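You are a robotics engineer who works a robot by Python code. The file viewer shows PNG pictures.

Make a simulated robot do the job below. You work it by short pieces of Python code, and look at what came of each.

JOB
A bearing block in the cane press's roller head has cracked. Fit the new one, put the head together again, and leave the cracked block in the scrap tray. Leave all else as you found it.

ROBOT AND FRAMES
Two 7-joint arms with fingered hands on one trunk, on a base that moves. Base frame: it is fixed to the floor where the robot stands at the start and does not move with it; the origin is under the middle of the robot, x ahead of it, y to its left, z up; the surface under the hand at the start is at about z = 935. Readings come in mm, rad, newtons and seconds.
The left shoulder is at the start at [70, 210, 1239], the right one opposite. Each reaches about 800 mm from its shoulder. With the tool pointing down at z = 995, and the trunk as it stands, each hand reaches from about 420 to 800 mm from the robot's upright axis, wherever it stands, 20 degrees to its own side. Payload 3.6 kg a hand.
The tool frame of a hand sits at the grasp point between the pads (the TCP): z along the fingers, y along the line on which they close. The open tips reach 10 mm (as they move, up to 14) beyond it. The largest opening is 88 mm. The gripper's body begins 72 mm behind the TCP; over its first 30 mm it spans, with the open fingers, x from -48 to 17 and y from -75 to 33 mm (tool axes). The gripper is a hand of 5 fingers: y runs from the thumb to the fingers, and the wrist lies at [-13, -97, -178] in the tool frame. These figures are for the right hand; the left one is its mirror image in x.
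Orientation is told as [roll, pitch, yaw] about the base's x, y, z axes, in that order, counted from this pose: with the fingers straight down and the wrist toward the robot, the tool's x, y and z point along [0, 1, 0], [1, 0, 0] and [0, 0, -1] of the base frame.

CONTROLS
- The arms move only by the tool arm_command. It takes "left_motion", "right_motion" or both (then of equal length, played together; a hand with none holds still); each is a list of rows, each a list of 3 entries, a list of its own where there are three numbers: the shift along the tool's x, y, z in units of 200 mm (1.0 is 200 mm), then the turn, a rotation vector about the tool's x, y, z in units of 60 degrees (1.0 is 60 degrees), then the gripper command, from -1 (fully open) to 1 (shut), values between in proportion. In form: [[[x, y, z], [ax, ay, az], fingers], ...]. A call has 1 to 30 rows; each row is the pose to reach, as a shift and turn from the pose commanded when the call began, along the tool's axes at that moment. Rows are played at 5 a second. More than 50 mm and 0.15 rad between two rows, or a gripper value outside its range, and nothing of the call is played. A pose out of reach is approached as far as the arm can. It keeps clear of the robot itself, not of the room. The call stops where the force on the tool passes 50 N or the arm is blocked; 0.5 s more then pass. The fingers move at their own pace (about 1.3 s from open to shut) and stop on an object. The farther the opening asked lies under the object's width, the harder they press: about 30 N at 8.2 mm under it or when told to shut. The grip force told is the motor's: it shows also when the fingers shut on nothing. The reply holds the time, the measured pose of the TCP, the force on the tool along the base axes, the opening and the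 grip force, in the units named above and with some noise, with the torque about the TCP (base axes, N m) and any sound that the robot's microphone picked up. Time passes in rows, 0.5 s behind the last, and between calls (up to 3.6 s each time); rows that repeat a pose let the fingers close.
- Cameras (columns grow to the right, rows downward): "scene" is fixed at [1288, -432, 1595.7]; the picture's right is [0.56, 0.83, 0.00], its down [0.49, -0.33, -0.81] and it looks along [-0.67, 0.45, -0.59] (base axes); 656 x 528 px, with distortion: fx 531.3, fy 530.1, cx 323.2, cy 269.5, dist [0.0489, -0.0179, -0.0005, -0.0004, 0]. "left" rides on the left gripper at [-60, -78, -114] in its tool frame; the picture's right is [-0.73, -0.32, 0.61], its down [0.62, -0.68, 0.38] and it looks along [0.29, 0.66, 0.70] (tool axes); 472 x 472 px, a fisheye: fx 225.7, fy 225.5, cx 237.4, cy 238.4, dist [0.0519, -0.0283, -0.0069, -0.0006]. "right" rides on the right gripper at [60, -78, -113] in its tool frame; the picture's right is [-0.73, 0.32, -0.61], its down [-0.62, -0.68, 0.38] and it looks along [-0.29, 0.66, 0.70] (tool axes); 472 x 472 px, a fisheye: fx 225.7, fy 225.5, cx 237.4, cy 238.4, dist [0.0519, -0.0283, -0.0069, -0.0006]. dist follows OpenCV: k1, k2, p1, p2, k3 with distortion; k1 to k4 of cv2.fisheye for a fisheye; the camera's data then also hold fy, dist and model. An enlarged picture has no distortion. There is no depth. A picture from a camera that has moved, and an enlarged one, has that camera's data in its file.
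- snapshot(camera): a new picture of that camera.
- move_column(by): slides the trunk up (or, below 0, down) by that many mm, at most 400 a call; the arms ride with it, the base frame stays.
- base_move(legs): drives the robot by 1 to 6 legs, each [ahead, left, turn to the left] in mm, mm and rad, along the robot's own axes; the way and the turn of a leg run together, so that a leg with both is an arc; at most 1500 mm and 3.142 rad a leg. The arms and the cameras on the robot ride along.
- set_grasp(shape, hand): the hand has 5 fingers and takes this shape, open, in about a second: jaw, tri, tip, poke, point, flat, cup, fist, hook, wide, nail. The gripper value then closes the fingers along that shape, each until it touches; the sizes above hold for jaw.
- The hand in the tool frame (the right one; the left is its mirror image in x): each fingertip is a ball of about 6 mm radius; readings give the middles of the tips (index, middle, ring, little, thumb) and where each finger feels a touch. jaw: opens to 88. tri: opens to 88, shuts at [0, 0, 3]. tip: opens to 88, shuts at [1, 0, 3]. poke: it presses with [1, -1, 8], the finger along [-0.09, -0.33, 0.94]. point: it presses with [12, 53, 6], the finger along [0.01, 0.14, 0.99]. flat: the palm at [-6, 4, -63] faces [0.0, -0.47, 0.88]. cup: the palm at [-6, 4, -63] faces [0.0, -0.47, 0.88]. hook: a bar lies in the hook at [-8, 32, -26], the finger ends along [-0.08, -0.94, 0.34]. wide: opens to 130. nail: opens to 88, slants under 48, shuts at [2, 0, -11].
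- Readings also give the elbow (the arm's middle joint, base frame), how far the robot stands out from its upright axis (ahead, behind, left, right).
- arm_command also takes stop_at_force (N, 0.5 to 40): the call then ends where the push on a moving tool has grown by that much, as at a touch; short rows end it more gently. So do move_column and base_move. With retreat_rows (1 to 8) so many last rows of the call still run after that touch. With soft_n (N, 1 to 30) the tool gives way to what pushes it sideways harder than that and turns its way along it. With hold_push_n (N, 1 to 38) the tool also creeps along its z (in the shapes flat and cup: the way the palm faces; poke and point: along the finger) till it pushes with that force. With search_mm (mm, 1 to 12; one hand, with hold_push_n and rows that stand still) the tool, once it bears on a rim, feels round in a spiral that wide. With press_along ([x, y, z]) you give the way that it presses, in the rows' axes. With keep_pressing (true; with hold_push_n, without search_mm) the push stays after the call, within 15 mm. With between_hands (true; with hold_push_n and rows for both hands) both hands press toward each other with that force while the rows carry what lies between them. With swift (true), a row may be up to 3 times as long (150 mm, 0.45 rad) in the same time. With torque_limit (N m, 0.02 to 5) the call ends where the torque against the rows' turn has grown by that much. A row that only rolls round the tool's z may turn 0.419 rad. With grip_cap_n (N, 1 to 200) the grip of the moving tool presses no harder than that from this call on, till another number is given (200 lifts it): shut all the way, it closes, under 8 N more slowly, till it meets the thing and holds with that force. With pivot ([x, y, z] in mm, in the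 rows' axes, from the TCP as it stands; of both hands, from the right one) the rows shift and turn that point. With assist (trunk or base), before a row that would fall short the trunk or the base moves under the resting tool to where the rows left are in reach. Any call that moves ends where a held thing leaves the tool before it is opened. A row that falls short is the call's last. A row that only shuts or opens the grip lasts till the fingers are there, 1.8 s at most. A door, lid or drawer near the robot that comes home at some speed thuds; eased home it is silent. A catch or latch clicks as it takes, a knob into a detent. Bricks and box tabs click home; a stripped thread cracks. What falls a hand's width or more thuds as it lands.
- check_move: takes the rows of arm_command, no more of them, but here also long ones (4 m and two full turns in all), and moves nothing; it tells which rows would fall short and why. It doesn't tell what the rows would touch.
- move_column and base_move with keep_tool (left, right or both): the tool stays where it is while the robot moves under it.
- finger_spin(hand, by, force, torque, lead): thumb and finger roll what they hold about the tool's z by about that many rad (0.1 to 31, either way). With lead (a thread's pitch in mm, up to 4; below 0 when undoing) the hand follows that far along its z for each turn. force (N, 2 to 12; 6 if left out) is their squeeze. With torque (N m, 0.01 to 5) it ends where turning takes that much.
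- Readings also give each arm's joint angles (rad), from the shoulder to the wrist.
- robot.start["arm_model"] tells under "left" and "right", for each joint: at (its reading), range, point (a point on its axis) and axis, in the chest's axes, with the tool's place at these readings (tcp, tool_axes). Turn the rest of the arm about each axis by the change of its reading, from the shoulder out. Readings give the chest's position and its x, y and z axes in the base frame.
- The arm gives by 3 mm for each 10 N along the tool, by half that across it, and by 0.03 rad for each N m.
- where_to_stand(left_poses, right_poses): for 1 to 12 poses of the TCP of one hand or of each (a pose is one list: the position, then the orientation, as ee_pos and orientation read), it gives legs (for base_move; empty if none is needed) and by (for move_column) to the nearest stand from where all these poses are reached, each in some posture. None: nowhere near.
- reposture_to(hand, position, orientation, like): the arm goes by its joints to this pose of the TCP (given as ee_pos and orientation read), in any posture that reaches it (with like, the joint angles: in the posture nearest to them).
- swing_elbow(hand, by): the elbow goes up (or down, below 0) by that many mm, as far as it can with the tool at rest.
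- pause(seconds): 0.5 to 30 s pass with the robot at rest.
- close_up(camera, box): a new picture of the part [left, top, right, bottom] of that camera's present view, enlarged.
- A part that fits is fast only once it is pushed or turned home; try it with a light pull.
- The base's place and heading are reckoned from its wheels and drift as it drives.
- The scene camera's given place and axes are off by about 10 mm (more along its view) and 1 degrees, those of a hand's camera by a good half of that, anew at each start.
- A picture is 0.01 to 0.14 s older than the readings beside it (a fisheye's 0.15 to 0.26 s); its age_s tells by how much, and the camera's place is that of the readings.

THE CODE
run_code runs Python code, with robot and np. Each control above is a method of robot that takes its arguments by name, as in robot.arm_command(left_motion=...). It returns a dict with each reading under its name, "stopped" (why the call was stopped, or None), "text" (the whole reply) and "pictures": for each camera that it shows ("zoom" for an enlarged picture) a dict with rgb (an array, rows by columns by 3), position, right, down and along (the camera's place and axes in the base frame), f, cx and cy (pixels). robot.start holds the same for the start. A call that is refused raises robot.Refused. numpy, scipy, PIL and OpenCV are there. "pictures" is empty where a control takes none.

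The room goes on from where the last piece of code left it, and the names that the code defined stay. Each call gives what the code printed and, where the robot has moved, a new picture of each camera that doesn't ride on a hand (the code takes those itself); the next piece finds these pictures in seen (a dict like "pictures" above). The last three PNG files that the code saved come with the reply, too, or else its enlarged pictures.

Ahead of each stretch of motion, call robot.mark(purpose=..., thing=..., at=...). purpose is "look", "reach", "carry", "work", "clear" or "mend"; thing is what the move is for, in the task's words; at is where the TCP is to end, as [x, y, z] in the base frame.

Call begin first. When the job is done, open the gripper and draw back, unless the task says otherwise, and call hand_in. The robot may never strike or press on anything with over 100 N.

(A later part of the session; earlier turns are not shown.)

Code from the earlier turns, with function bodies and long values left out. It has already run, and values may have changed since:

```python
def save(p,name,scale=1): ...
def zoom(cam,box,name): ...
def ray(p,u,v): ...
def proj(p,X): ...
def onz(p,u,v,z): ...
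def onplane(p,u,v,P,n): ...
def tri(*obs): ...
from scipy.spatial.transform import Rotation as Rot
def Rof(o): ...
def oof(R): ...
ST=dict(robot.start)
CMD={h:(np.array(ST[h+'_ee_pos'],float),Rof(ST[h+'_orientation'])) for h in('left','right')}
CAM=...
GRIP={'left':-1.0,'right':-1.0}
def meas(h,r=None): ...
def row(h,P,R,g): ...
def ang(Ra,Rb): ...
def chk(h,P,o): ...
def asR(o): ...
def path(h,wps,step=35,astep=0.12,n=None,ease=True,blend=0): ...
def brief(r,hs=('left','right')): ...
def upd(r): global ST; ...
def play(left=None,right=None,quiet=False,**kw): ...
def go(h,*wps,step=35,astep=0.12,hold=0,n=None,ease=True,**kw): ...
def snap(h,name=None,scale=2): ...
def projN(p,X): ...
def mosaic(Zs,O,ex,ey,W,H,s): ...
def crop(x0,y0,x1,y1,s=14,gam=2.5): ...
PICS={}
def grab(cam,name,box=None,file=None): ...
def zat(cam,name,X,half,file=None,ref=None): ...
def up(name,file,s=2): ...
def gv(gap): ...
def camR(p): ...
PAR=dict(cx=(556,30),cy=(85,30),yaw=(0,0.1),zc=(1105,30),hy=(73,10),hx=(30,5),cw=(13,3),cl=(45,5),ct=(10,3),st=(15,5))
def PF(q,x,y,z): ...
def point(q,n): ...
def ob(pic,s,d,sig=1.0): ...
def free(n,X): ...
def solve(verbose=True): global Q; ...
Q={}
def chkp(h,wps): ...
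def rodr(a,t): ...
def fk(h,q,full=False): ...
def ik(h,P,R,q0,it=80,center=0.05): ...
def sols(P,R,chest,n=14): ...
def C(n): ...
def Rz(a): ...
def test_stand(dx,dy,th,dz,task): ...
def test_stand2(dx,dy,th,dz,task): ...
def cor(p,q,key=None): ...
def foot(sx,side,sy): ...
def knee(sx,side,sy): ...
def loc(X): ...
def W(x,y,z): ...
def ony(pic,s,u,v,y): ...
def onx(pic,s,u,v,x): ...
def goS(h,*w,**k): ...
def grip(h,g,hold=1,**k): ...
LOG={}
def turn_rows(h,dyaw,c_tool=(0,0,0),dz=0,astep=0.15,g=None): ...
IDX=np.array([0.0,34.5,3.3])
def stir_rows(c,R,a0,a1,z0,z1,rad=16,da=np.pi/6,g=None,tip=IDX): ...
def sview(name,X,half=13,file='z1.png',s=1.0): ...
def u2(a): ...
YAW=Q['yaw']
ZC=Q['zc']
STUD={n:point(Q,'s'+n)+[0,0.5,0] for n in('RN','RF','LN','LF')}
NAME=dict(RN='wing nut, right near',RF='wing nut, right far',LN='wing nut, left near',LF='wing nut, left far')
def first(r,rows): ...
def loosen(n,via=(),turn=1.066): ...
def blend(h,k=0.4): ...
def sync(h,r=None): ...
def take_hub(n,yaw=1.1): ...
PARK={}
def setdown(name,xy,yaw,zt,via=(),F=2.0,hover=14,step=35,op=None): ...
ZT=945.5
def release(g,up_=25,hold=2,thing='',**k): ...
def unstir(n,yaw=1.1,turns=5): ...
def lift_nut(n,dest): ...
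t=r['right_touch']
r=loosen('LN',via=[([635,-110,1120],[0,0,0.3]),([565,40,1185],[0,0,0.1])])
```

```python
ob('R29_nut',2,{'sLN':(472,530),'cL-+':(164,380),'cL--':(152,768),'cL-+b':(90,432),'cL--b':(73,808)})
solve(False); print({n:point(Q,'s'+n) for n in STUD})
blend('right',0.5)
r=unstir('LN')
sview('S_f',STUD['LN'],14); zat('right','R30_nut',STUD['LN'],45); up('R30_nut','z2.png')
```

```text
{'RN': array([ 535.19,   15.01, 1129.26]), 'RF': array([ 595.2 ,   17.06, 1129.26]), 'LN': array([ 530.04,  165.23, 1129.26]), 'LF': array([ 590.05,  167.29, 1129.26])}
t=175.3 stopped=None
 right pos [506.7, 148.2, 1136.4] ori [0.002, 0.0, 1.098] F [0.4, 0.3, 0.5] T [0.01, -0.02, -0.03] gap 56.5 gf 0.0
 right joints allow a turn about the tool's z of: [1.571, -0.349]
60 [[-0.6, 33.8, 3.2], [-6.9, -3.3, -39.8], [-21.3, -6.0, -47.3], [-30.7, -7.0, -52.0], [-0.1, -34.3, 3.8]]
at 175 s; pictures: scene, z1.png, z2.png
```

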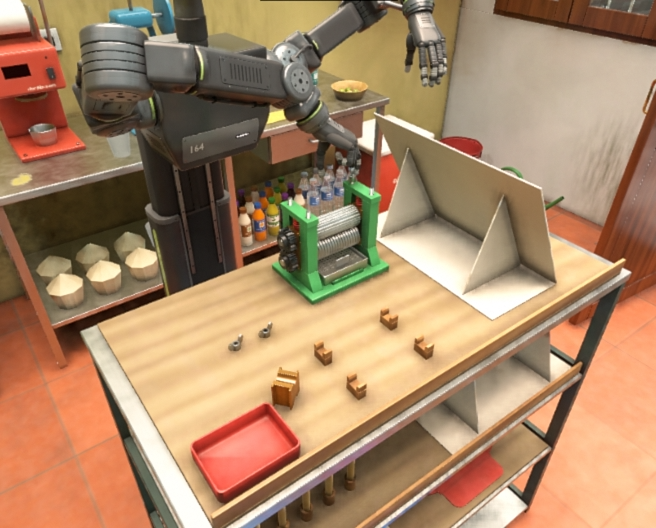

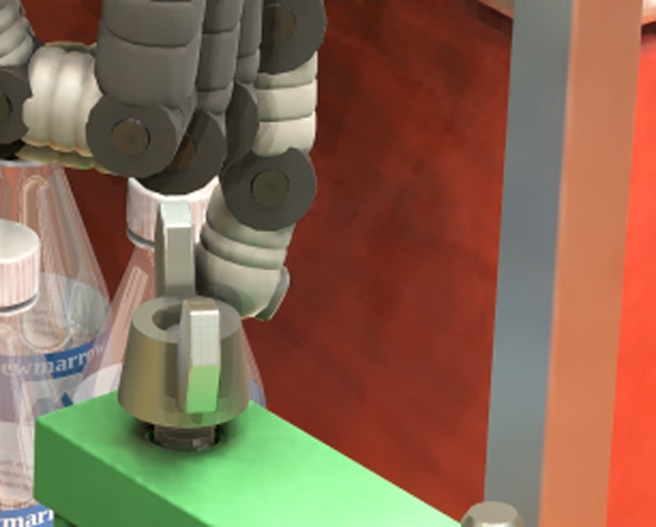

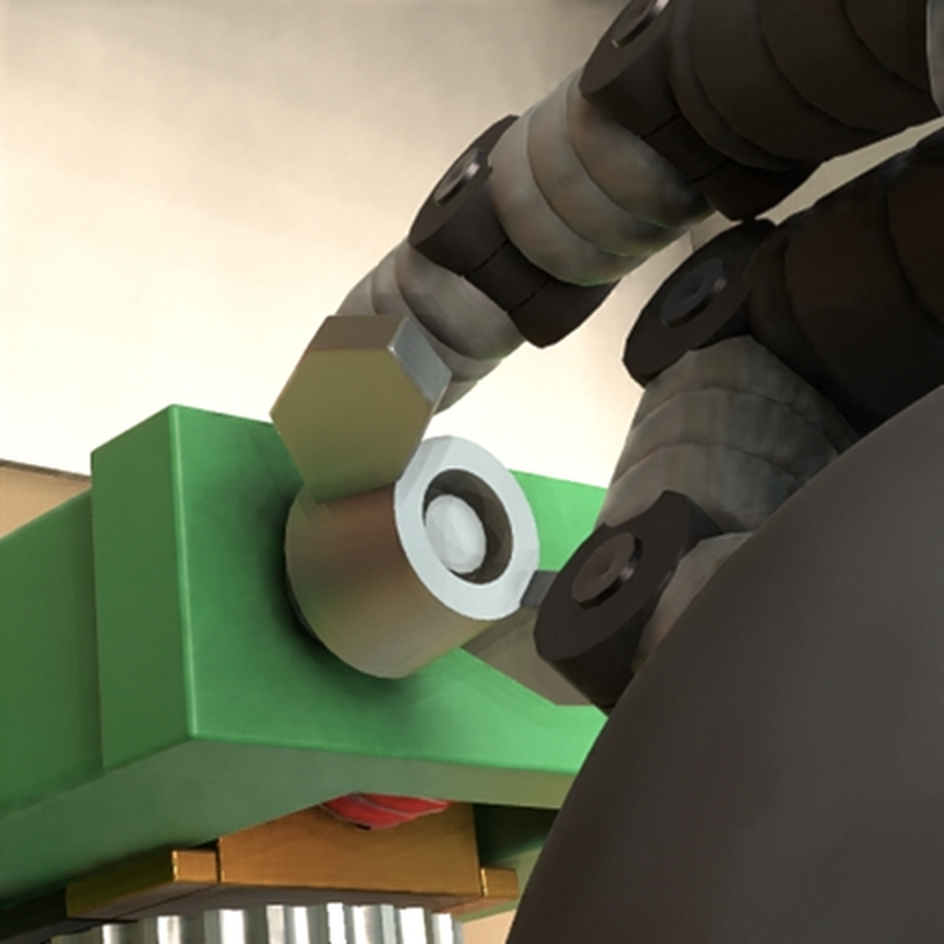

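```python
blend('right',0.3)
r=take_hub('LN')
t=r['right_touch']; assert t[0] and t[4] and 10<r['right_finger_gap']<16 and abs(t[0][0]+t[4][0])/2<3
r=lift_nut('LN',[660,-240,954])
assert not r['stopped'] and r['right_finger_gap']>9 and r['right_touch'][0] and r['right_touch'][4]
zat('right','R31_nut',meas('right')[0],45); up('R31_nut','z2.png')
blend('right')
r=setdown('nutLN',(660,-240),0.4,ZT+9.5,via=[([550,120,1175],[0,0,1.0]),([620,-70,1160],[0,0,0.55]),([660,-225,1040],[0,0,0.4])],hover=11)
assert r['stopped'] and r['right_finger_gap']>8
release(gv(28),25,thing=NAME['LN'])
zat('right','R32_nutLN',[660,-240,ZT+10],40); up('R32_nutLN','z3.png')
print(ST['right_joint angles'])
```

```text
t=177.3 stopped=None
 right pos [529.6, 166.5, 1128.4] ori [0.004, 0.002, 1.098] F [0.3, 0.1, -0.8] T [-0.03, -0.01, 0.01] gap 30.0 gf 0.0
 left_mean force: [-0.06, -0.15, -0.02]
 right_mean force: [0.03, 0.12, -0.08]
 right joints allow a turn about the tool's z of: [1.571, -0.349]
t=179.3 stopped=None
 right pos [529.4, 165.4, 1129.4] ori [0.004, 0.002, 1.098] F [-1.2, -1.6, 1.7] T [0.06, 0.04, -0.02] gap 9.7 gf 4.7
 left_mean force: [0.18, 0.01, -0.2]
 right_mean force: [-0.17, -0.28, 0.34]
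 right_touch: [[0.8, 8.0, 3.0], None, None, None, [1.4, -7.1, 2.3]]
 right joints allow a turn about the tool's z of: [1.571, -0.349]
[[0.0, 13.1, 4.1], [-6.6, -3.0, -47.4], [-20.5, -5.5, -51.8], [-29.7, -7.3, -57.1], [0.1, -11.6, 3.0]]
Traceback (most recent call last):
  File "code60", line 4, in <module>
    t=r['right_touch']; assert t[0] and t[4] and 10<r['right_finger_gap']<16 and abs(t[0][0]+t[4][0])/2<3
                               ^^^^^^^^^^^^^^^^^^^^^^^^^^^^^^^^^^^^^^^^^^^^^^^^^^^^^^^^^^^^^^^^^^^^^^^^^^
AssertionError
at 179 s; pictures: scene
```

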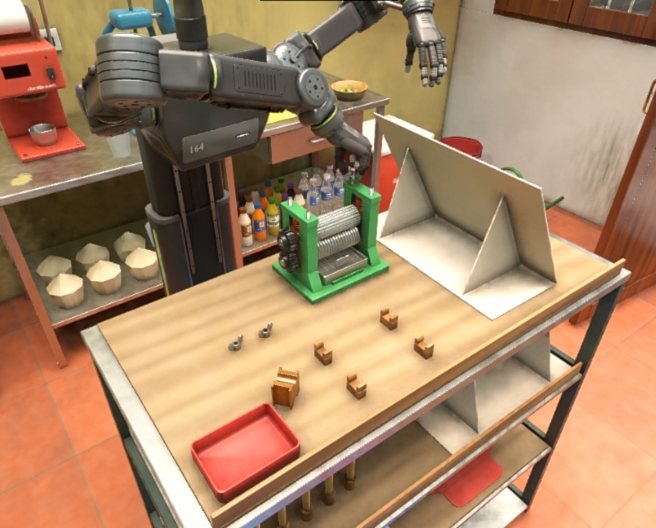

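```python
sview('S_g',STUD['LN'],14)
r=lift_nut('LN',[660,-240,954])
assert not r['stopped'] and r['right_touch'][0] and r['right_touch'][4] and r['right_touch'][0][1]-r['right_touch'][4][1]>12
zat('right','R31_nut',meas('right')[0],45); up('R31_nut','z2.png')
blend('right')
r=setdown('nutLN',(660,-240),0.4,ZT+9.5,via=[([550,120,1175],[0,0,1.0]),([620,-70,1160],[0,0,0.55]),([660,-225,1040],[0,0,0.4])],hover=11)
assert r['stopped'] and r['right_finger_gap']>8
release(gv(28),25,thing=NAME['LN'])
zat('right','R32_nutLN',[660,-240,ZT+10],40); up('R32_nutLN','z3.png')
print(ST['right_joint angles'])
```

```text
t=181.2 stopped=None
 right pos [530.3, 165.1, 1145.2] ori [0.004, 0.002, 1.098] F [0.7, -0.1, -1.2] T [-0.01, 0.02, 0.03] gap 8.9 gf 5.0
 right_touch: [[-0.1, 7.6, 4.3], None, None, None, [0.9, -8.2, 3.2]]
 right joints allow a turn about the tool's z of: [1.571, -0.349]
[[0.0, 13.1, 4.1], [-7.5, -3.0, -48.1], [-20.2, -4.1, -53.0], [-31.0, -5.9, -58.3], [0.1, -11.6, 3.0]]
t=186.2 stopped=None
 right pos [657.2, -242.4, 966.7] ori [0.003, 0.003, 0.4] F [0.3, 0.1, -0.4] T [0.01, -0.02, 0.0] gap 8.9 gf 4.9
 right_touch: [[0.6, 7.9, 3.4], None, None, None, [-0.4, -7.7, 4.0]]
 right joints allow a turn about the tool's z of: [2.094, -0.175]
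t=188.0 stopped=stopped in row 6 (right hand): the force on the tool changed by as much as was asked; the commanded pose now lies on the row's line, as far along as the tool got
 right pos [660.2, -240.2, 954.8] ori [-0.004, -0.001, 0.401] F [0.5, 0.0, -0.9] T [-0.02, -0.02, -0.01] gap 8.8 gf 4.7
 right_touch: [[-0.1, 6.9, 3.4], None, None, None, [0.0, -8.1, 3.7]]
 right joints allow a turn about the tool's z of: [2.094, -0.175]
 stopped in row 6 (right hand): the force on the tool changed by as much as was asked; the commanded pose now lies on the row's line, as far along as the tool got
[1.808, 1.203, -2.14, 1.913, -2.004, 0.644, -2.505]
at 191 s; pictures: scene, z1.png, z2.png, z3.png
```

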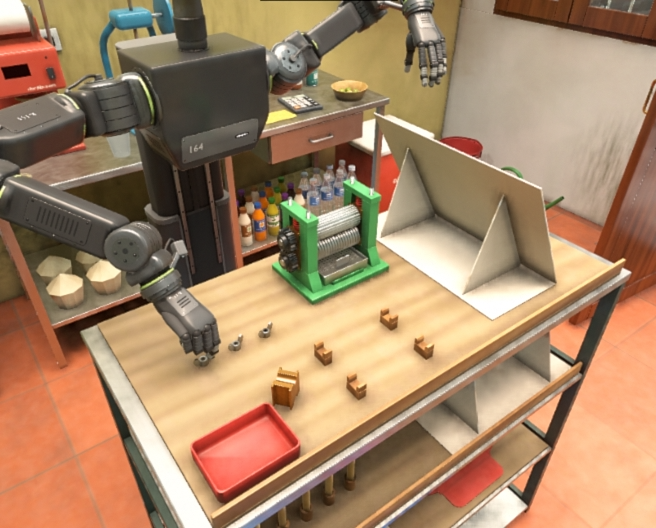

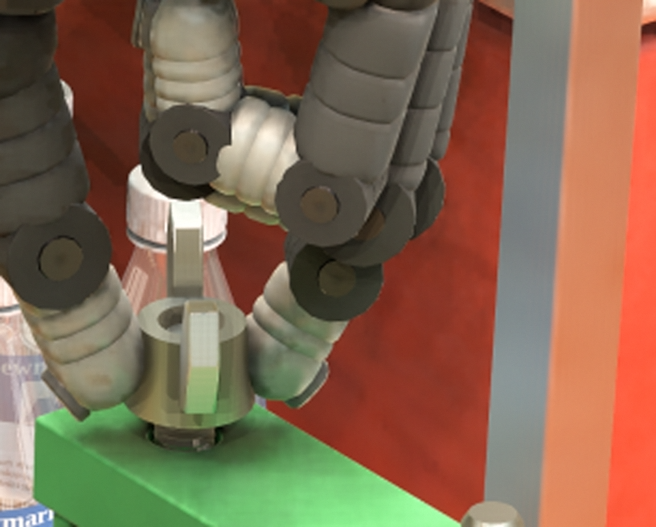

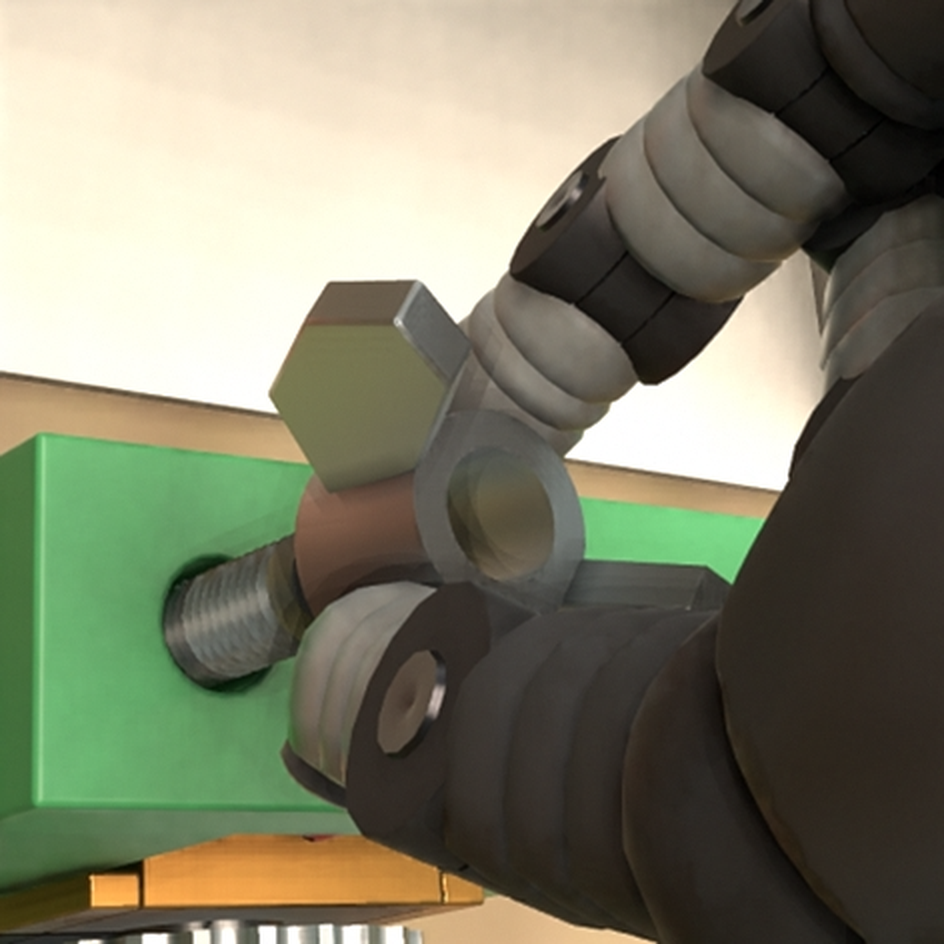

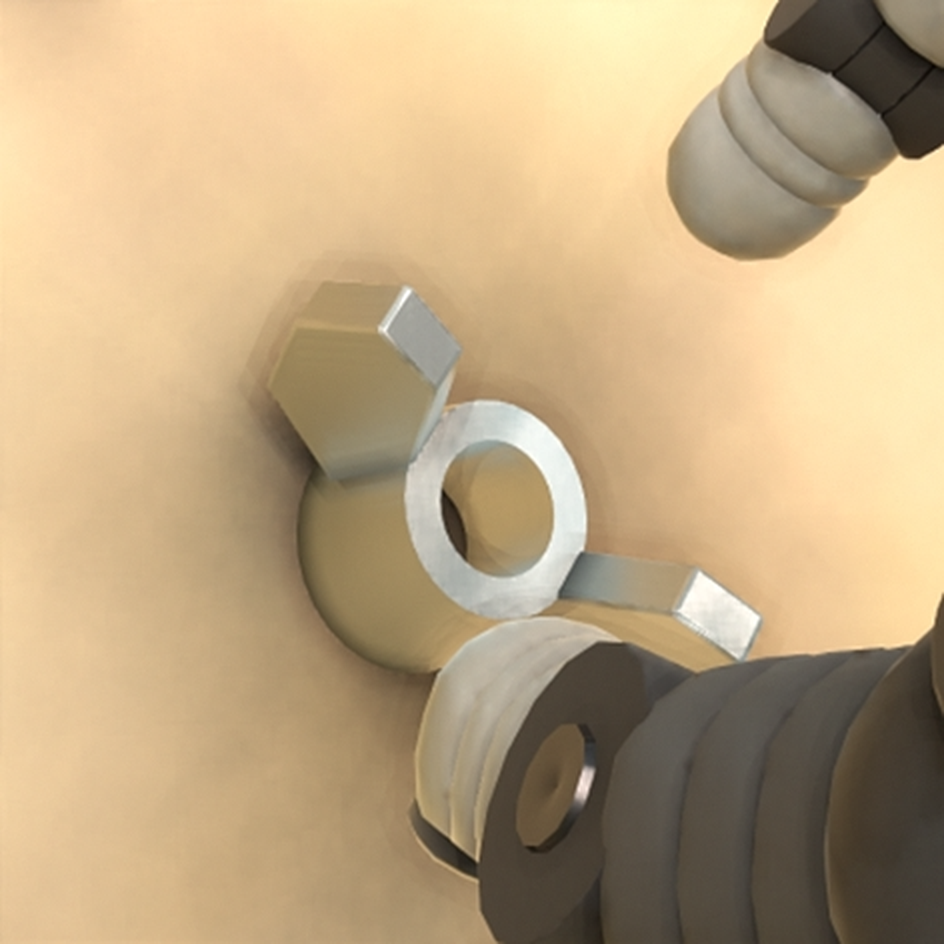

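```python
def chest(): return np.array(ST['chest position']),np.array(ST['chest axes']).T
def ikw(h,P,R,q0):
    ch,CA=chest(); return ik(h,CA.T@(np.array(P,float)-ch),CA.T@asR(R),q0)
q0=ikw('right',[640,-240,1130],[0,0,0.4],ST['right_joint angles'])[0]
q1,e,mg,el=ikw('right',[563,-70,1200],[0,0,1.6],[1.7,0.6,-1.5,1.8,1.9,-1.0,-0.4]); print(q0,q1,e,mg)
ch,CA=chest()
for f in np.linspace(0,1,11):
    P,R,pts,_=fk('right',q0+(q1-q0)*f,True); P=ch+CA@P; R=CA@R
    print(round(f,1),P.round(),(P+R@CAM['right']['p']).round(),R[:,2].round(2),(ch+CA@pts[3]).round())
```

```text
[ 1.8   1.31 -1.62  2.   -1.71  1.11 -2.7 ] [ 1.88  0.92 -1.53  1.87  2.16 -1.23 -0.54] 7.57064410867023e-08 0.18787090771736836
0.0 [ 640. -240. 1130.] [ 545. -215. 1243.] [ 0. -0. -1.] [ 333. -474. 1266.]
0.1 [ 620. -146. 1173.] [ 548. -181. 1300.] [-0.16  0.51 -0.84] [ 343. -469. 1269.]
0.2 [ 610.  -83. 1248.] [ 565. -174. 1358.] [-0.27  0.87 -0.42] [ 353. -463. 1273.]
0.3 [ 622.  -59. 1329.] [ 598. -190. 1398.] [-0.21  0.97  0.13] [ 363. -457. 1277.]
0.4 [ 658.  -67. 1389.] [ 637. -215. 1405.] [0.04 0.82 0.57] [ 372. -450. 1281.]
0.5 [ 706.  -91. 1408.] [ 666. -233. 1379.] [0.43 0.53 0.73] [ 381. -443. 1285.]
0.6 [ 746. -112. 1381.] [ 672. -233. 1333.] [0.8  0.23 0.55] [ 390. -436. 1290.]
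0.7 [ 756. -117. 1322.] [ 649. -216. 1290.] [0.99 0.03 0.1 ] [ 398. -428. 1294.]
0.8 [ 726. -105. 1256.] [ 603. -190. 1268.] [ 0.9  -0.03 -0.44] [ 406. -420. 1298.]
0.9 [ 656.  -85. 1209.] [ 550. -166. 1277.] [ 0.52 -0.01 -0.85] [ 414. -412. 1303.]
1.0 [ 563.  -70. 1200.] [ 505. -150. 1313.] [ 0. -0. -1.] [ 421. -403. 1307.]
at 191 s; pictures: none, as the robot has not moved
```

```python
robot.mark(purpose='reach',thing='right cap of the roller head',at=[565,16,1113])
blend('right')
go('right',([645,-235,1090],),step=40)
try:
    r=upd(robot.reposture_to(hand='right',position=[563,-60,1200],orientation=[0,0,1.605],like=[float(x) for x in q1])); print(r['text'])
    sync('right')
    r=upd(robot.set_grasp(shape='tri',hand='right')); GRIP['right']=-1; print(r['right_fingertips'],r['right_finger_gap']); brief(r,['right'])
except robot.Refused as e: print('refused',e)
```

```text
t=192.4 stopped=None
 right pos [643.5, -233.2, 1091.8] ori [-0.004, -0.003, 0.401] F [0.1, -0.5, -0.4] T [-0.02, -0.01, 0.02] gap 26.9 gf 0.0
 right joints allow a turn about the tool's z of: [1.571, -0.175]
t: 196.5
left_ee_pos: [450.6, 388.6, 1270.6]
left_orientation: [0.004, 0.002, -0.303]
left_force: [-0.1, -0.6, -0.2]
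left_ft_torque: [0.02, -0.03, 0.0]
left_finger_gap: 87.7
left_gripper_force: 0.2
left_shape: jaw
left_fingertips: [[-5.3, 49.4, 2.1], [9.3, 49.3, 3.5], [23.3, 50.6, -0.1], [35.7, 48.1, -16.0], [-0.3, -50.2, 0.1]]
left_joint angles: [0.621, 1.881, -0.059, 2.08, 2.04, -1.279, 0.094]
left_elbow: [103.3, 512.7, 1335.9]
right_ee_pos: [563.5, -60.4, 1200.5]
right_orientation: [-0.001, 0.001, 1.607]
right_force: [-0.5, -1.2, 0.3]
right_ft_torque: [0.04, -0.01, 0.05]
right_finger_gap: 26.9
right_gripper_force: 0.1
right_shape: tip
right_fingertips: [[-0.1, 20.4, 4.0], [-6.7, -3.5, -40.1], [-20.7, -6.9, -46.4], [-30.4, -7.6, -52.1], [0.4, -21.7, 2.5]]
right_joint angles: [1.857, 0.894, -1.492, 1.873, 2.143, -1.232, -0.513]
right_elbow: [428.9, -396.3, 1307.4]
trunk travel left (down, up): [-778.0, 162.0]
robot x, y, heading: [109.2, 7.0, 0.097]
stands out: [502.0, 267.0, 577.0, 497.0]
chest position: [115.0, 7.2, 1244.1]
chest axes: [[0.9953, 0.0964, -0.002], [-0.0964, 0.9953, -0.0006], [0.0019, 0.0008, 1.0]]
[[5.9, 48.6, 2.6], [-8.1, 45.2, 4.0], [-20.7, -6.9, -46.4], [-30.4, -7.6, -52.1], [0.3, -48.8, 1.0]] 81.6
t=197.4 stopped=None
 right pos [563.6, -60.6, 1200.4] ori [-0.001, 0.0, 1.61] F [-0.1, -0.7, 0.1] T [0.01, -0.03, 0.03] gap 81.6 gf 0.0
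at 197 s; pictures: scene
```

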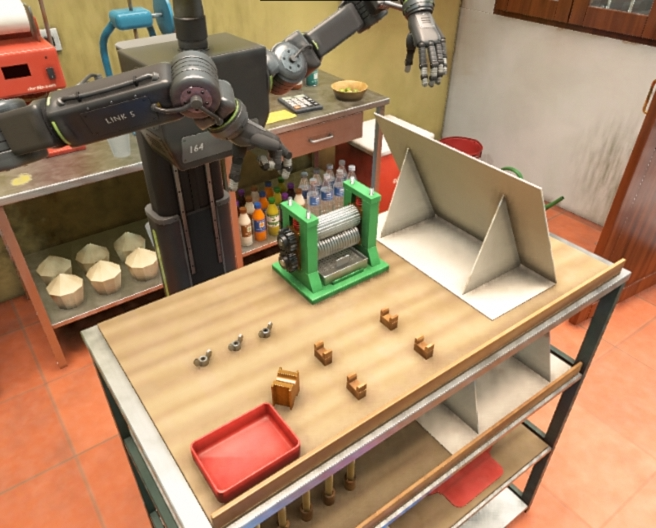

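```python
Y90=YAW+np.pi/2; R90=Rof([0,0,Y90])
cR=W(0,-Q['hy'],ZC)
r=go('right',([cR[0],cR[1]-8,1175],R90,gv(48)),([cR[0],cR[1],1150],R90,gv(44)),step=25,hold=2); print(r['right_fingertips'])
p=grab('right','R33')
zat('right','R33_cap',cR+[0,0,5],70,ref=p); up('R33_cap','z2.png')
zat('right','R33_capL',W(0,75,ZC),40,ref=p); up('R33_capL','z3.png')
for n in ['sRN','sRF','cR--','cR+-','cR-+']: print(n,2*proj(C('R33_cap'),point(Q,n)))
for n in ['sLN','sLF','cL--','cL+-','cL-+']: print(n,2*proj(C('R33_capL'),point(Q,n)))
```

```text
t=199.6 stopped=None
 right pos [565.9, 16.8, 1151.5] ori [0.0, 0.002, 1.607] F [0.6, -0.5, 0.1] T [0.01, -0.02, -0.01] gap 43.9 gf 0.1
 left_mean force: [-0.19, -0.25, 0.1]
 right_mean force: [0.33, 0.18, -0.22]
 right joints allow a turn about the tool's z of: [2.967, -0.873]
[[6.2, 27.9, 3.3], [-6.7, 28.2, 2.6], [-21.0, -6.6, -45.2], [-30.4, -7.2, -51.4], [0.0, -28.8, 4.2]]
sRN [334.44 297.02]
sRF [716.47 576.18]
cR-- [116.53 345.94]
cR+- [699.59 741.2 ]
cR-+ [239.58 183.27]
sLN [332.02 253.47]
sLF [729.55 650.66]
cL-- [ 98.89 295.11]
cL+- [701.09 871.05]
cL-+ [183.58 183.16]
at 200 s; pictures: scene, z2.png, z3.png
```

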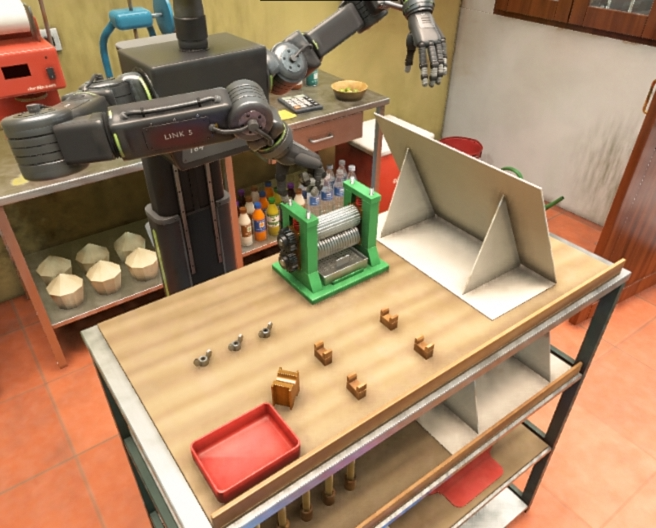

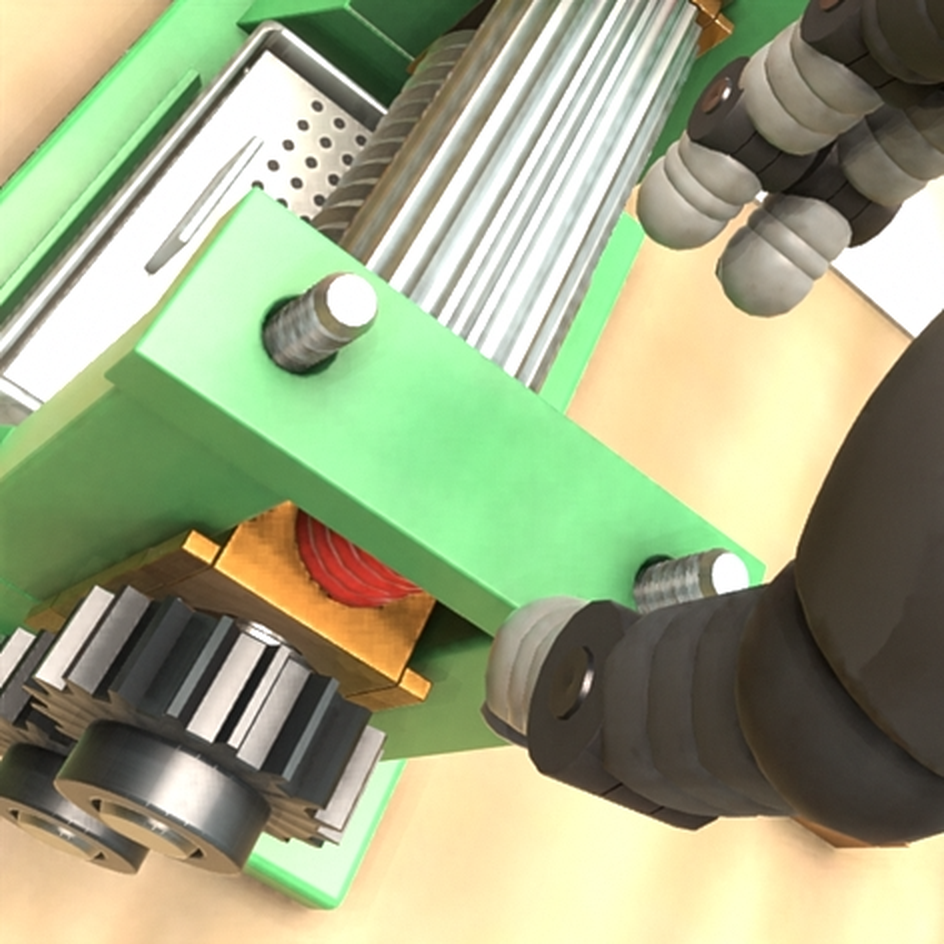

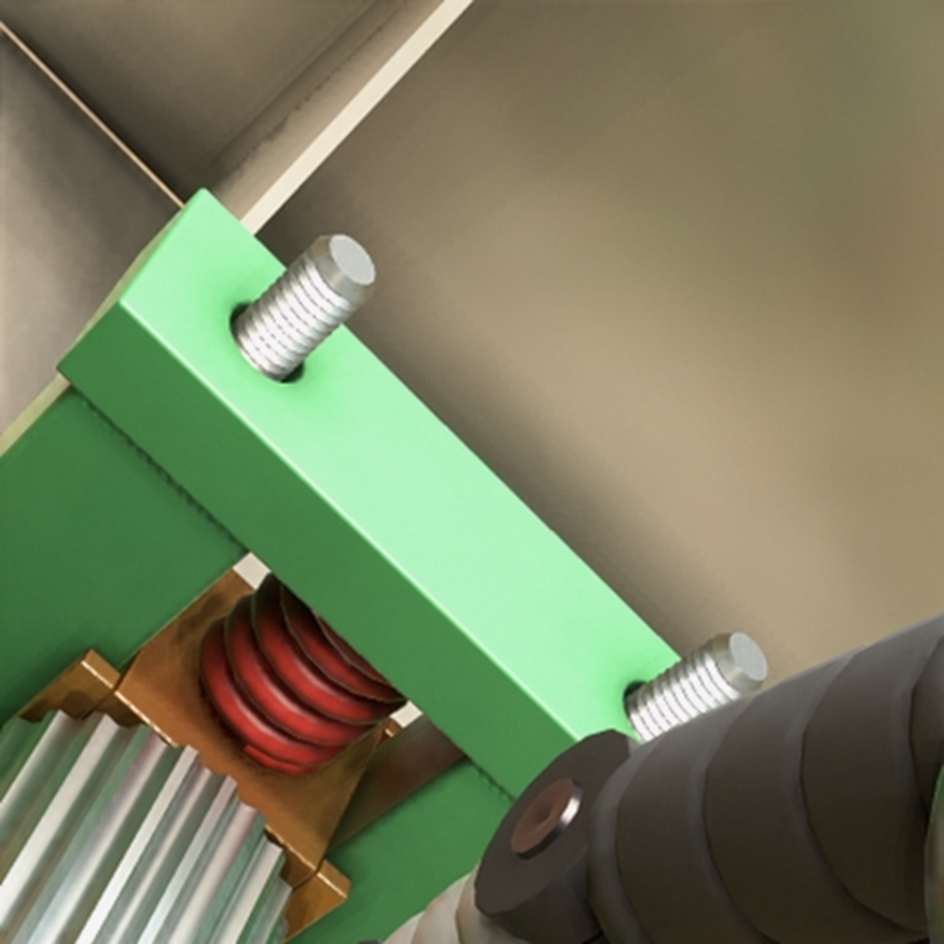

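```python
_cor2=cor
def cor(p,q,key=None):
    o=_cor2(p,q,key)
    if key and key[0]=='R' and key[1:].isdigit() and int(key[1:])<33 and 'ox' in q:
        o['position']=o['position']+[q['ox'],q['oy'],q['oz']]
    return o
PAR.update(ox=(0,2),oy=(0,2),oz=(0,2))
ob('R33_cap',2,{'sRN':(353,299),'sRF':(730,573),'cR--':(134,350),'cR-+':(254,187),'cR--b':(105,377),'cR++':(766,568)})
ob('R33_capL',2,{'sLN':(353,259),'sLF':(747,656),'cL--':(118,300),'cL-+':(202,187),'cL--b':(57,369)})
solve(); print({n:point(Q,'s'+n) for n in STUD})
p=PICS['R33']; P,R=p['tcp']; print(R.T@(p['position']-P),[Q['R33t%d'%i] for i in range(3)])
```

```text
{'cx': '563.4±0.7', 'cy': '92.0±0.6', 'yaw': '0.034±0.003', 'zc': '1114.3±1.2', 'hy': '75.2±0.2', 'hx': '30.0±0.1', 'cw': '12.8±0.0', 'cl': '44.8±0.1', 'ct': '11.5±0.1', 'st': '14.3±0.1', 'dx': '-0.265±0.589', 'dy': '0.158±0.877', 'dth': '0.001±0.002', 'fx': '59.4±0.4', 'px': '42.2±0.3', 'pw': '11.3±0.1', 'zb': '959.8±1.4', 'zk': '995.8±1.3', 'ox': '0.796±0.737', 'oy': '0.816±0.553', 'oz': '0.473±0.655'}
scene [  8.45  -6.66 -22.  ] [-0.14  0.44  0.13]
left [-6.7  -2.35 -3.88] [-0.31  0.05 -0.51]
right [ 0.16 -2.72  3.43] [ 0.29 -0.01  0.39]
  res L2_face cL-+ [-2.31 -1.33]
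  res L2_face cL-+b [ 2.84 -0.01]
  res S_tips  [-4.16 -3.85]
  res R4_nut sRN [1.06 2.11]
  res R7_nut cR-+b [0.42 3.39]
  res R18_nut cR++ [-0.46  2.25]
  res R33_cap sRF [0.28 2.46]
{'RN': array([ 536.03,   15.77, 1128.61]), 'RF': array([ 596.01,   17.83, 1128.61]), 'LN': array([ 530.88,  166.1 , 1128.61]), 'LF': array([ 590.86,  168.16, 1128.61])}
[  57.47  -78.6  -112.04] [np.float64(-0.6165061585707646), np.float64(0.05187379680369416), np.float64(-0.033564728986626734)]
at 200 s; pictures: none, as the robot has not moved
```

```python
D=[];RR=[]
for n,p in PICS.items():
    if p['cam']=='right' and n!='R16' and n!='R16_floor':
        P,R=p['tcp']; D.append(R.T@(p['position']-P)); RR.append(R.T@camR(p))
D=np.array(D); TC=np.median(D,0); RC=Rot.from_matrix(RR).mean().as_matrix(); print(TC,D.std(0),np.std([Rot.from_matrix(RC.T@x).as_rotvec() for x in RR],0))
def tcp_cam(p):
    R=camR(p)@RC.T; return p['position']-R@TC,R
print(tcp_cam(PICS['R33'])[0],meas('right')[0],CMD['right'][0])
YAW=Q['yaw']; ZC=Q['zc']; Y90=YAW+np.pi/2; R90=Rof([0,0,Y90])
def settle(h='right'):
    """fold reading and camera-derived pose into the tracked command"""
    p=robot.snapshot(camera=h)['pictures'][h]; Pc,Rc=tcp_cam(p); Pm,Rm=meas(h); P0,R0_=CMD[h]
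    Rr=Rot.from_matrix([Rc,Rm,R0_]).mean([0.35,0.3,0.35]).as_matrix()
    CMD[h]=(0.4*Pc+0.25*Pm+0.35*P0,Rr); return Pc
settle()
cR=W(0,-Q['hy'],ZC-2.5)
robot.mark(purpose='reach',thing='right cap of the roller head',at=cR.tolist())
r=go('right',(cR,R90),step=12,stop_at_force=4)
r=grip('right',1,hold=2,grip_cap_n=12); print(r['right_fingertips'])
LOG['capR']=dict(meas=meas('right'),cmd=CMD['right'],touch=ST.get('right_touch'))
zat('right','R34_cap',cR,70); up('R34_cap','z2.png'); sview('S_g',cR,20)
print(tcp_cam(PICS['R34_cap'])[0])
```

```text
[  58.86  -77.25 -112.9 ] [0.84 0.89 0.91] [0. 0. 0.]
[ 567.24   15.84 1150.83] [ 565.9   16.8 1151.5] [ 565.19   16.04 1150.  ]
t=201.8 stopped=None
 right pos [566.0, 18.3, 1110.1] ori [0.002, 0.004, 1.601] F [0.3, 0.1, -0.1] T [0.0, -0.01, 0.01] gap 43.9 gf 0.1
 right joints allow a turn about the tool's z of: [2.967, -1.047]
t=203.9 stopped=None
 right pos [564.1, 17.0, 1109.4] ori [0.001, 0.003, 1.599] F [0.6, 0.1, 0.6] T [0.04, 0.04, -0.01] gap 20.5 gf 12.1
 left_mean force: [0.05, -0.02, -0.05]
 right_mean force: [-0.01, 0.22, -0.05]
 right_touch: [[7.1, 12.2, 2.8], [-8.4, 12.0, 3.0], None, None, [-0.1, -14.1, 1.2]]
 right joints allow a turn about the tool's z of: [2.967, -1.047]
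[[6.8, 16.1, 3.3], [-8.4, 16.2, 2.5], [-20.1, -5.9, -51.7], [-29.8, -5.8, -57.6], [1.0, -17.8, 1.7]]
[ 565.62   17.92 1108.74]
at 204 s; pictures: scene, z2.png, z1.png
```

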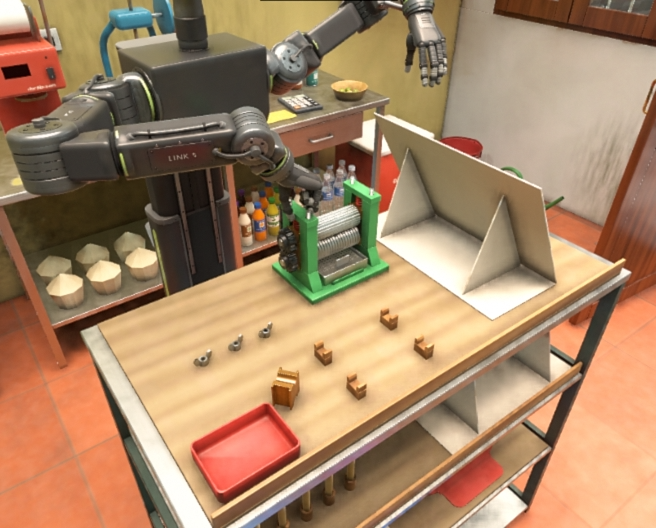

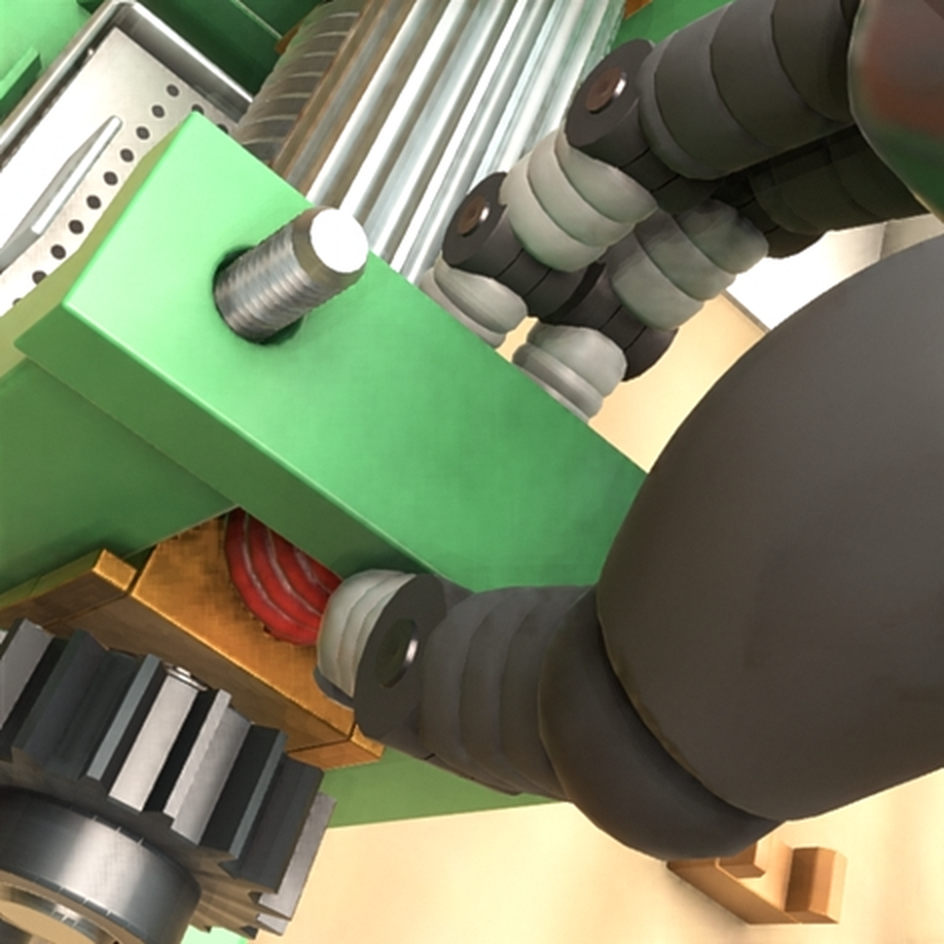

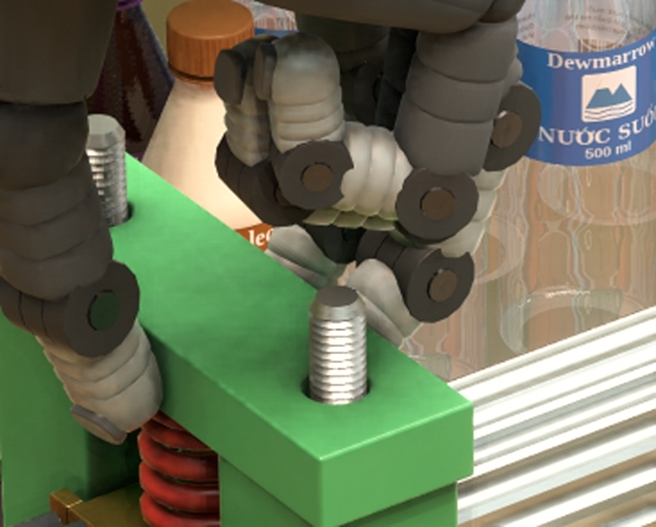

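```python
robot.mark(purpose='carry',thing='right cap of the roller head',at=[575,-120,954])
P,R=CMD['right']
r=go('right',(P+[0,0,36],),step=5,ease=False,stop_at_force=9,hold=1); print(r['right_fingertips'])
zat('right','R35_cap',meas('right')[0],70); up('R35_cap','z2.png'); sview('S_g',cR+[0,0,15],28)
```

```text
t=206.0 stopped=None
 right pos [564.9, 16.8, 1146.6] ori [0.001, 0.004, 1.599] F [0.4, 0.0, -2.8] T [-0.01, -0.01, -0.03] gap 20.4 gf 11.7
 right_touch: [[6.8, 12.2, 3.5], [-8.2, 11.3, 2.7], None, None, [0.3, -14.1, 1.9]]
 right joints allow a turn about the tool's z of: [2.967, -1.047]
[[6.8, 16.1, 3.3], [-8.4, 16.2, 2.5], [-21.3, -5.2, -53.3], [-31.6, -4.8, -58.1], [1.0, -17.8, 1.7]]
at 206 s; pictures: scene, z2.png, z1.png
```

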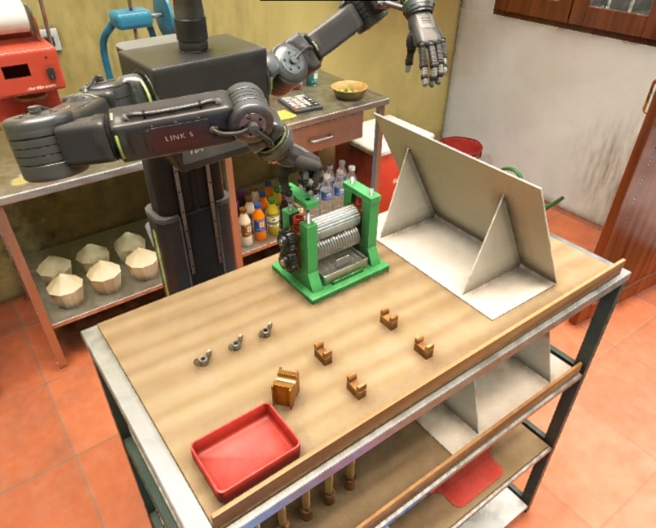

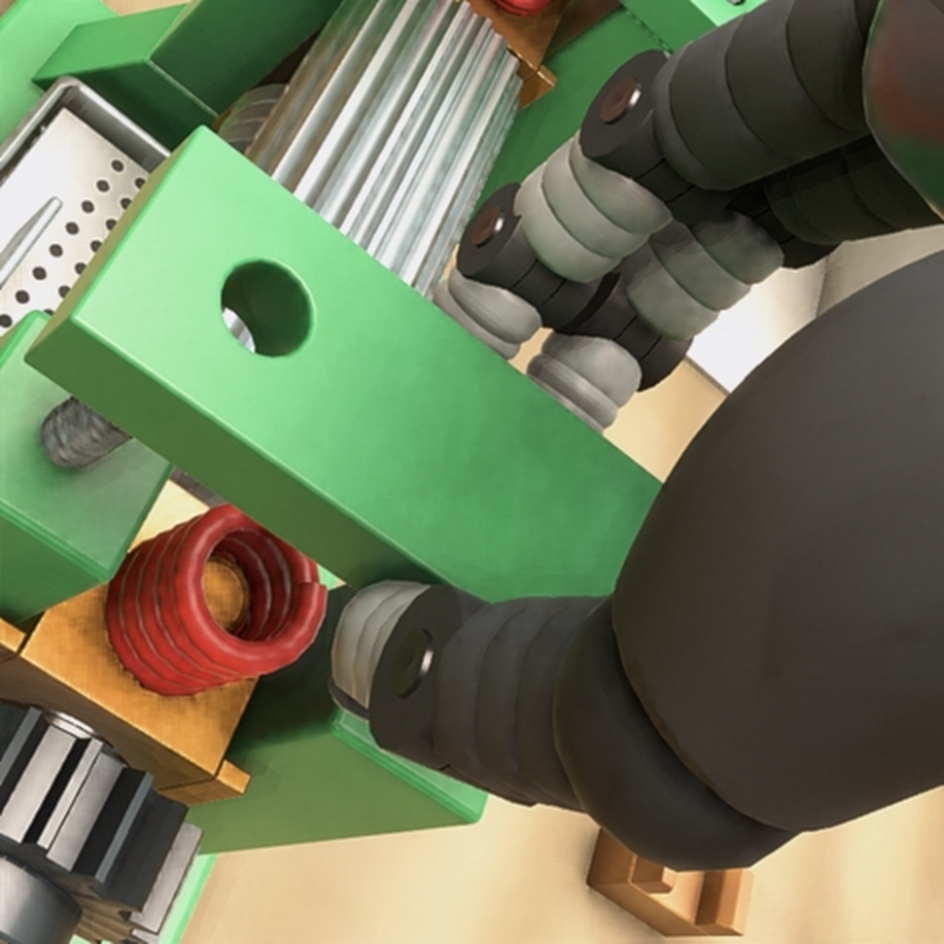

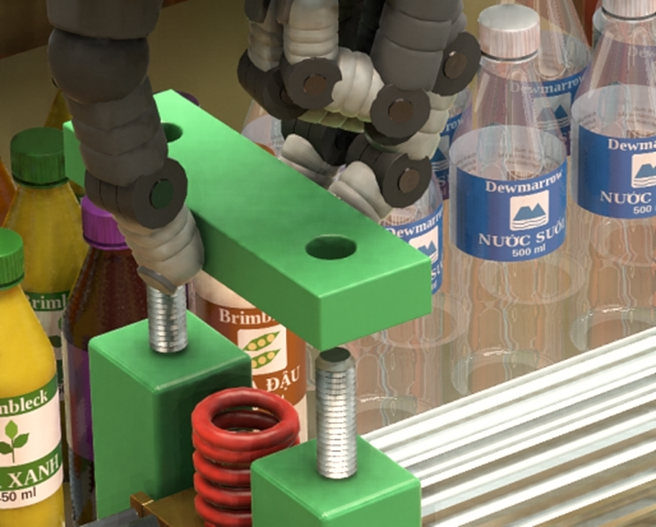

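```python
def setdown(name,xy,yaw,zt,via=(),F=2.5,hover=11,step=35,extra=7):
    R=Rof([0,0,yaw]); T=np.array([xy[0],xy[1],zt])
    rows=path('right',list(via)+[(T+[0,0,hover],R)],step=step,astep=0.12)
    t=first(None,rows); assert 'every row' in t,t
    play(right=rows+rows[-1:]); settle()
    r=go('right',(T+[0,0,-extra],R),step=3,ease=False,stop_at_force=F)
    Pc=tcp_cam(robot.snapshot(camera='right')['pictures']['right'])[0]
    PARK[name]=dict(pose=meas('right'),cam=Pc,gap=r['right_finger_gap']); print('cam tcp',Pc)
    return r
r=setdown('capR',(518,-195),Y90,ZT+8.5,via=[([555,-60,1150],R90),([525,-175,1080],R90)])
assert r['stopped']
release(gv(44),25,thing='right cap of the roller head')
zat('right','R36_capR',[518,-195,ZT+10],75); up('R36_capR','z3.png')
cL=W(0,Q['hy'],ZC-1.5)
robot.mark(purpose='reach',thing='left cap of the roller head',at=cL.tolist())
rows=path('right',[([530,-150,1100],),([550,-50,1175],),([cL[0],cL[1]-20,1175],),([cL[0],cL[1],1145],)],step=38)
t=first(None,rows); assert 'every row' in t,t
r=play(right=rows+rows[-1:]); print(settle())
zat('right','R37_cap',cL+[0,0,5],70); up('R37_cap','z2.png')
for n in ['sLN','sLF','cL--','cL+-','cL-+']: print(n,2*proj(C('R37_cap'),point(Q,n)))
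```

```text
t=209.4 stopped=None
 right pos [516.1, -194.9, 965.0] ori [0.001, 0.003, 1.599] F [-0.1, -0.3, -2.3] T [0.01, 0.01, 0.0] gap 19.8 gf 12.3
 right_touch: [[6.2, 11.6, 3.1], [-7.6, 12.5, 3.4], None, None, [-0.7, -13.4, 3.3]]
 right joints allow a turn about the tool's z of: [1.396, -2.618]
t=211.1 stopped=stopped in row 6 (right hand): the force on the tool changed by as much as was asked; the commanded pose now lies on the row's line, as far along as the tool got
 right pos [515.4, -193.3, 955.2] ori [0.003, 0.0, 1.598] F [0.2, 0.4, -1.6] T [-0.01, 0.0, 0.03] gap 19.5 gf 11.8
 right_touch: [[8.6, 12.2, 2.9], [-6.6, 12.1, 3.8], None, None, [-0.1, -13.5, 3.2]]
 right joints allow a turn about the tool's z of: [1.745, -2.793]
 stopped in row 6 (right hand): the force on the tool changed by as much as was asked; the commanded pose now lies on the row's line, as far along as the tool got
cam tcp [ 515.08 -194.87  953.65]
t=218.3 stopped=None
 right pos [558.0, 167.0, 1142.9] ori [0.003, 0.0, 1.6] F [0.2, -0.7, 0.1] T [0.02, 0.0, 0.0] gap 44.9 gf 0.0
 right joints allow a turn about the tool's z of: [2.094, -0.873]
[ 558.06  165.42 1141.7 ]
sLN [335.48 291.  ]
sLF [725.83 578.22]
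cL-- [109.41 343.62]
cL+- [706.5  749.27]
cL-+ [228.29 173.53]
at 218 s; pictures: scene, z3.png, z2.png
```

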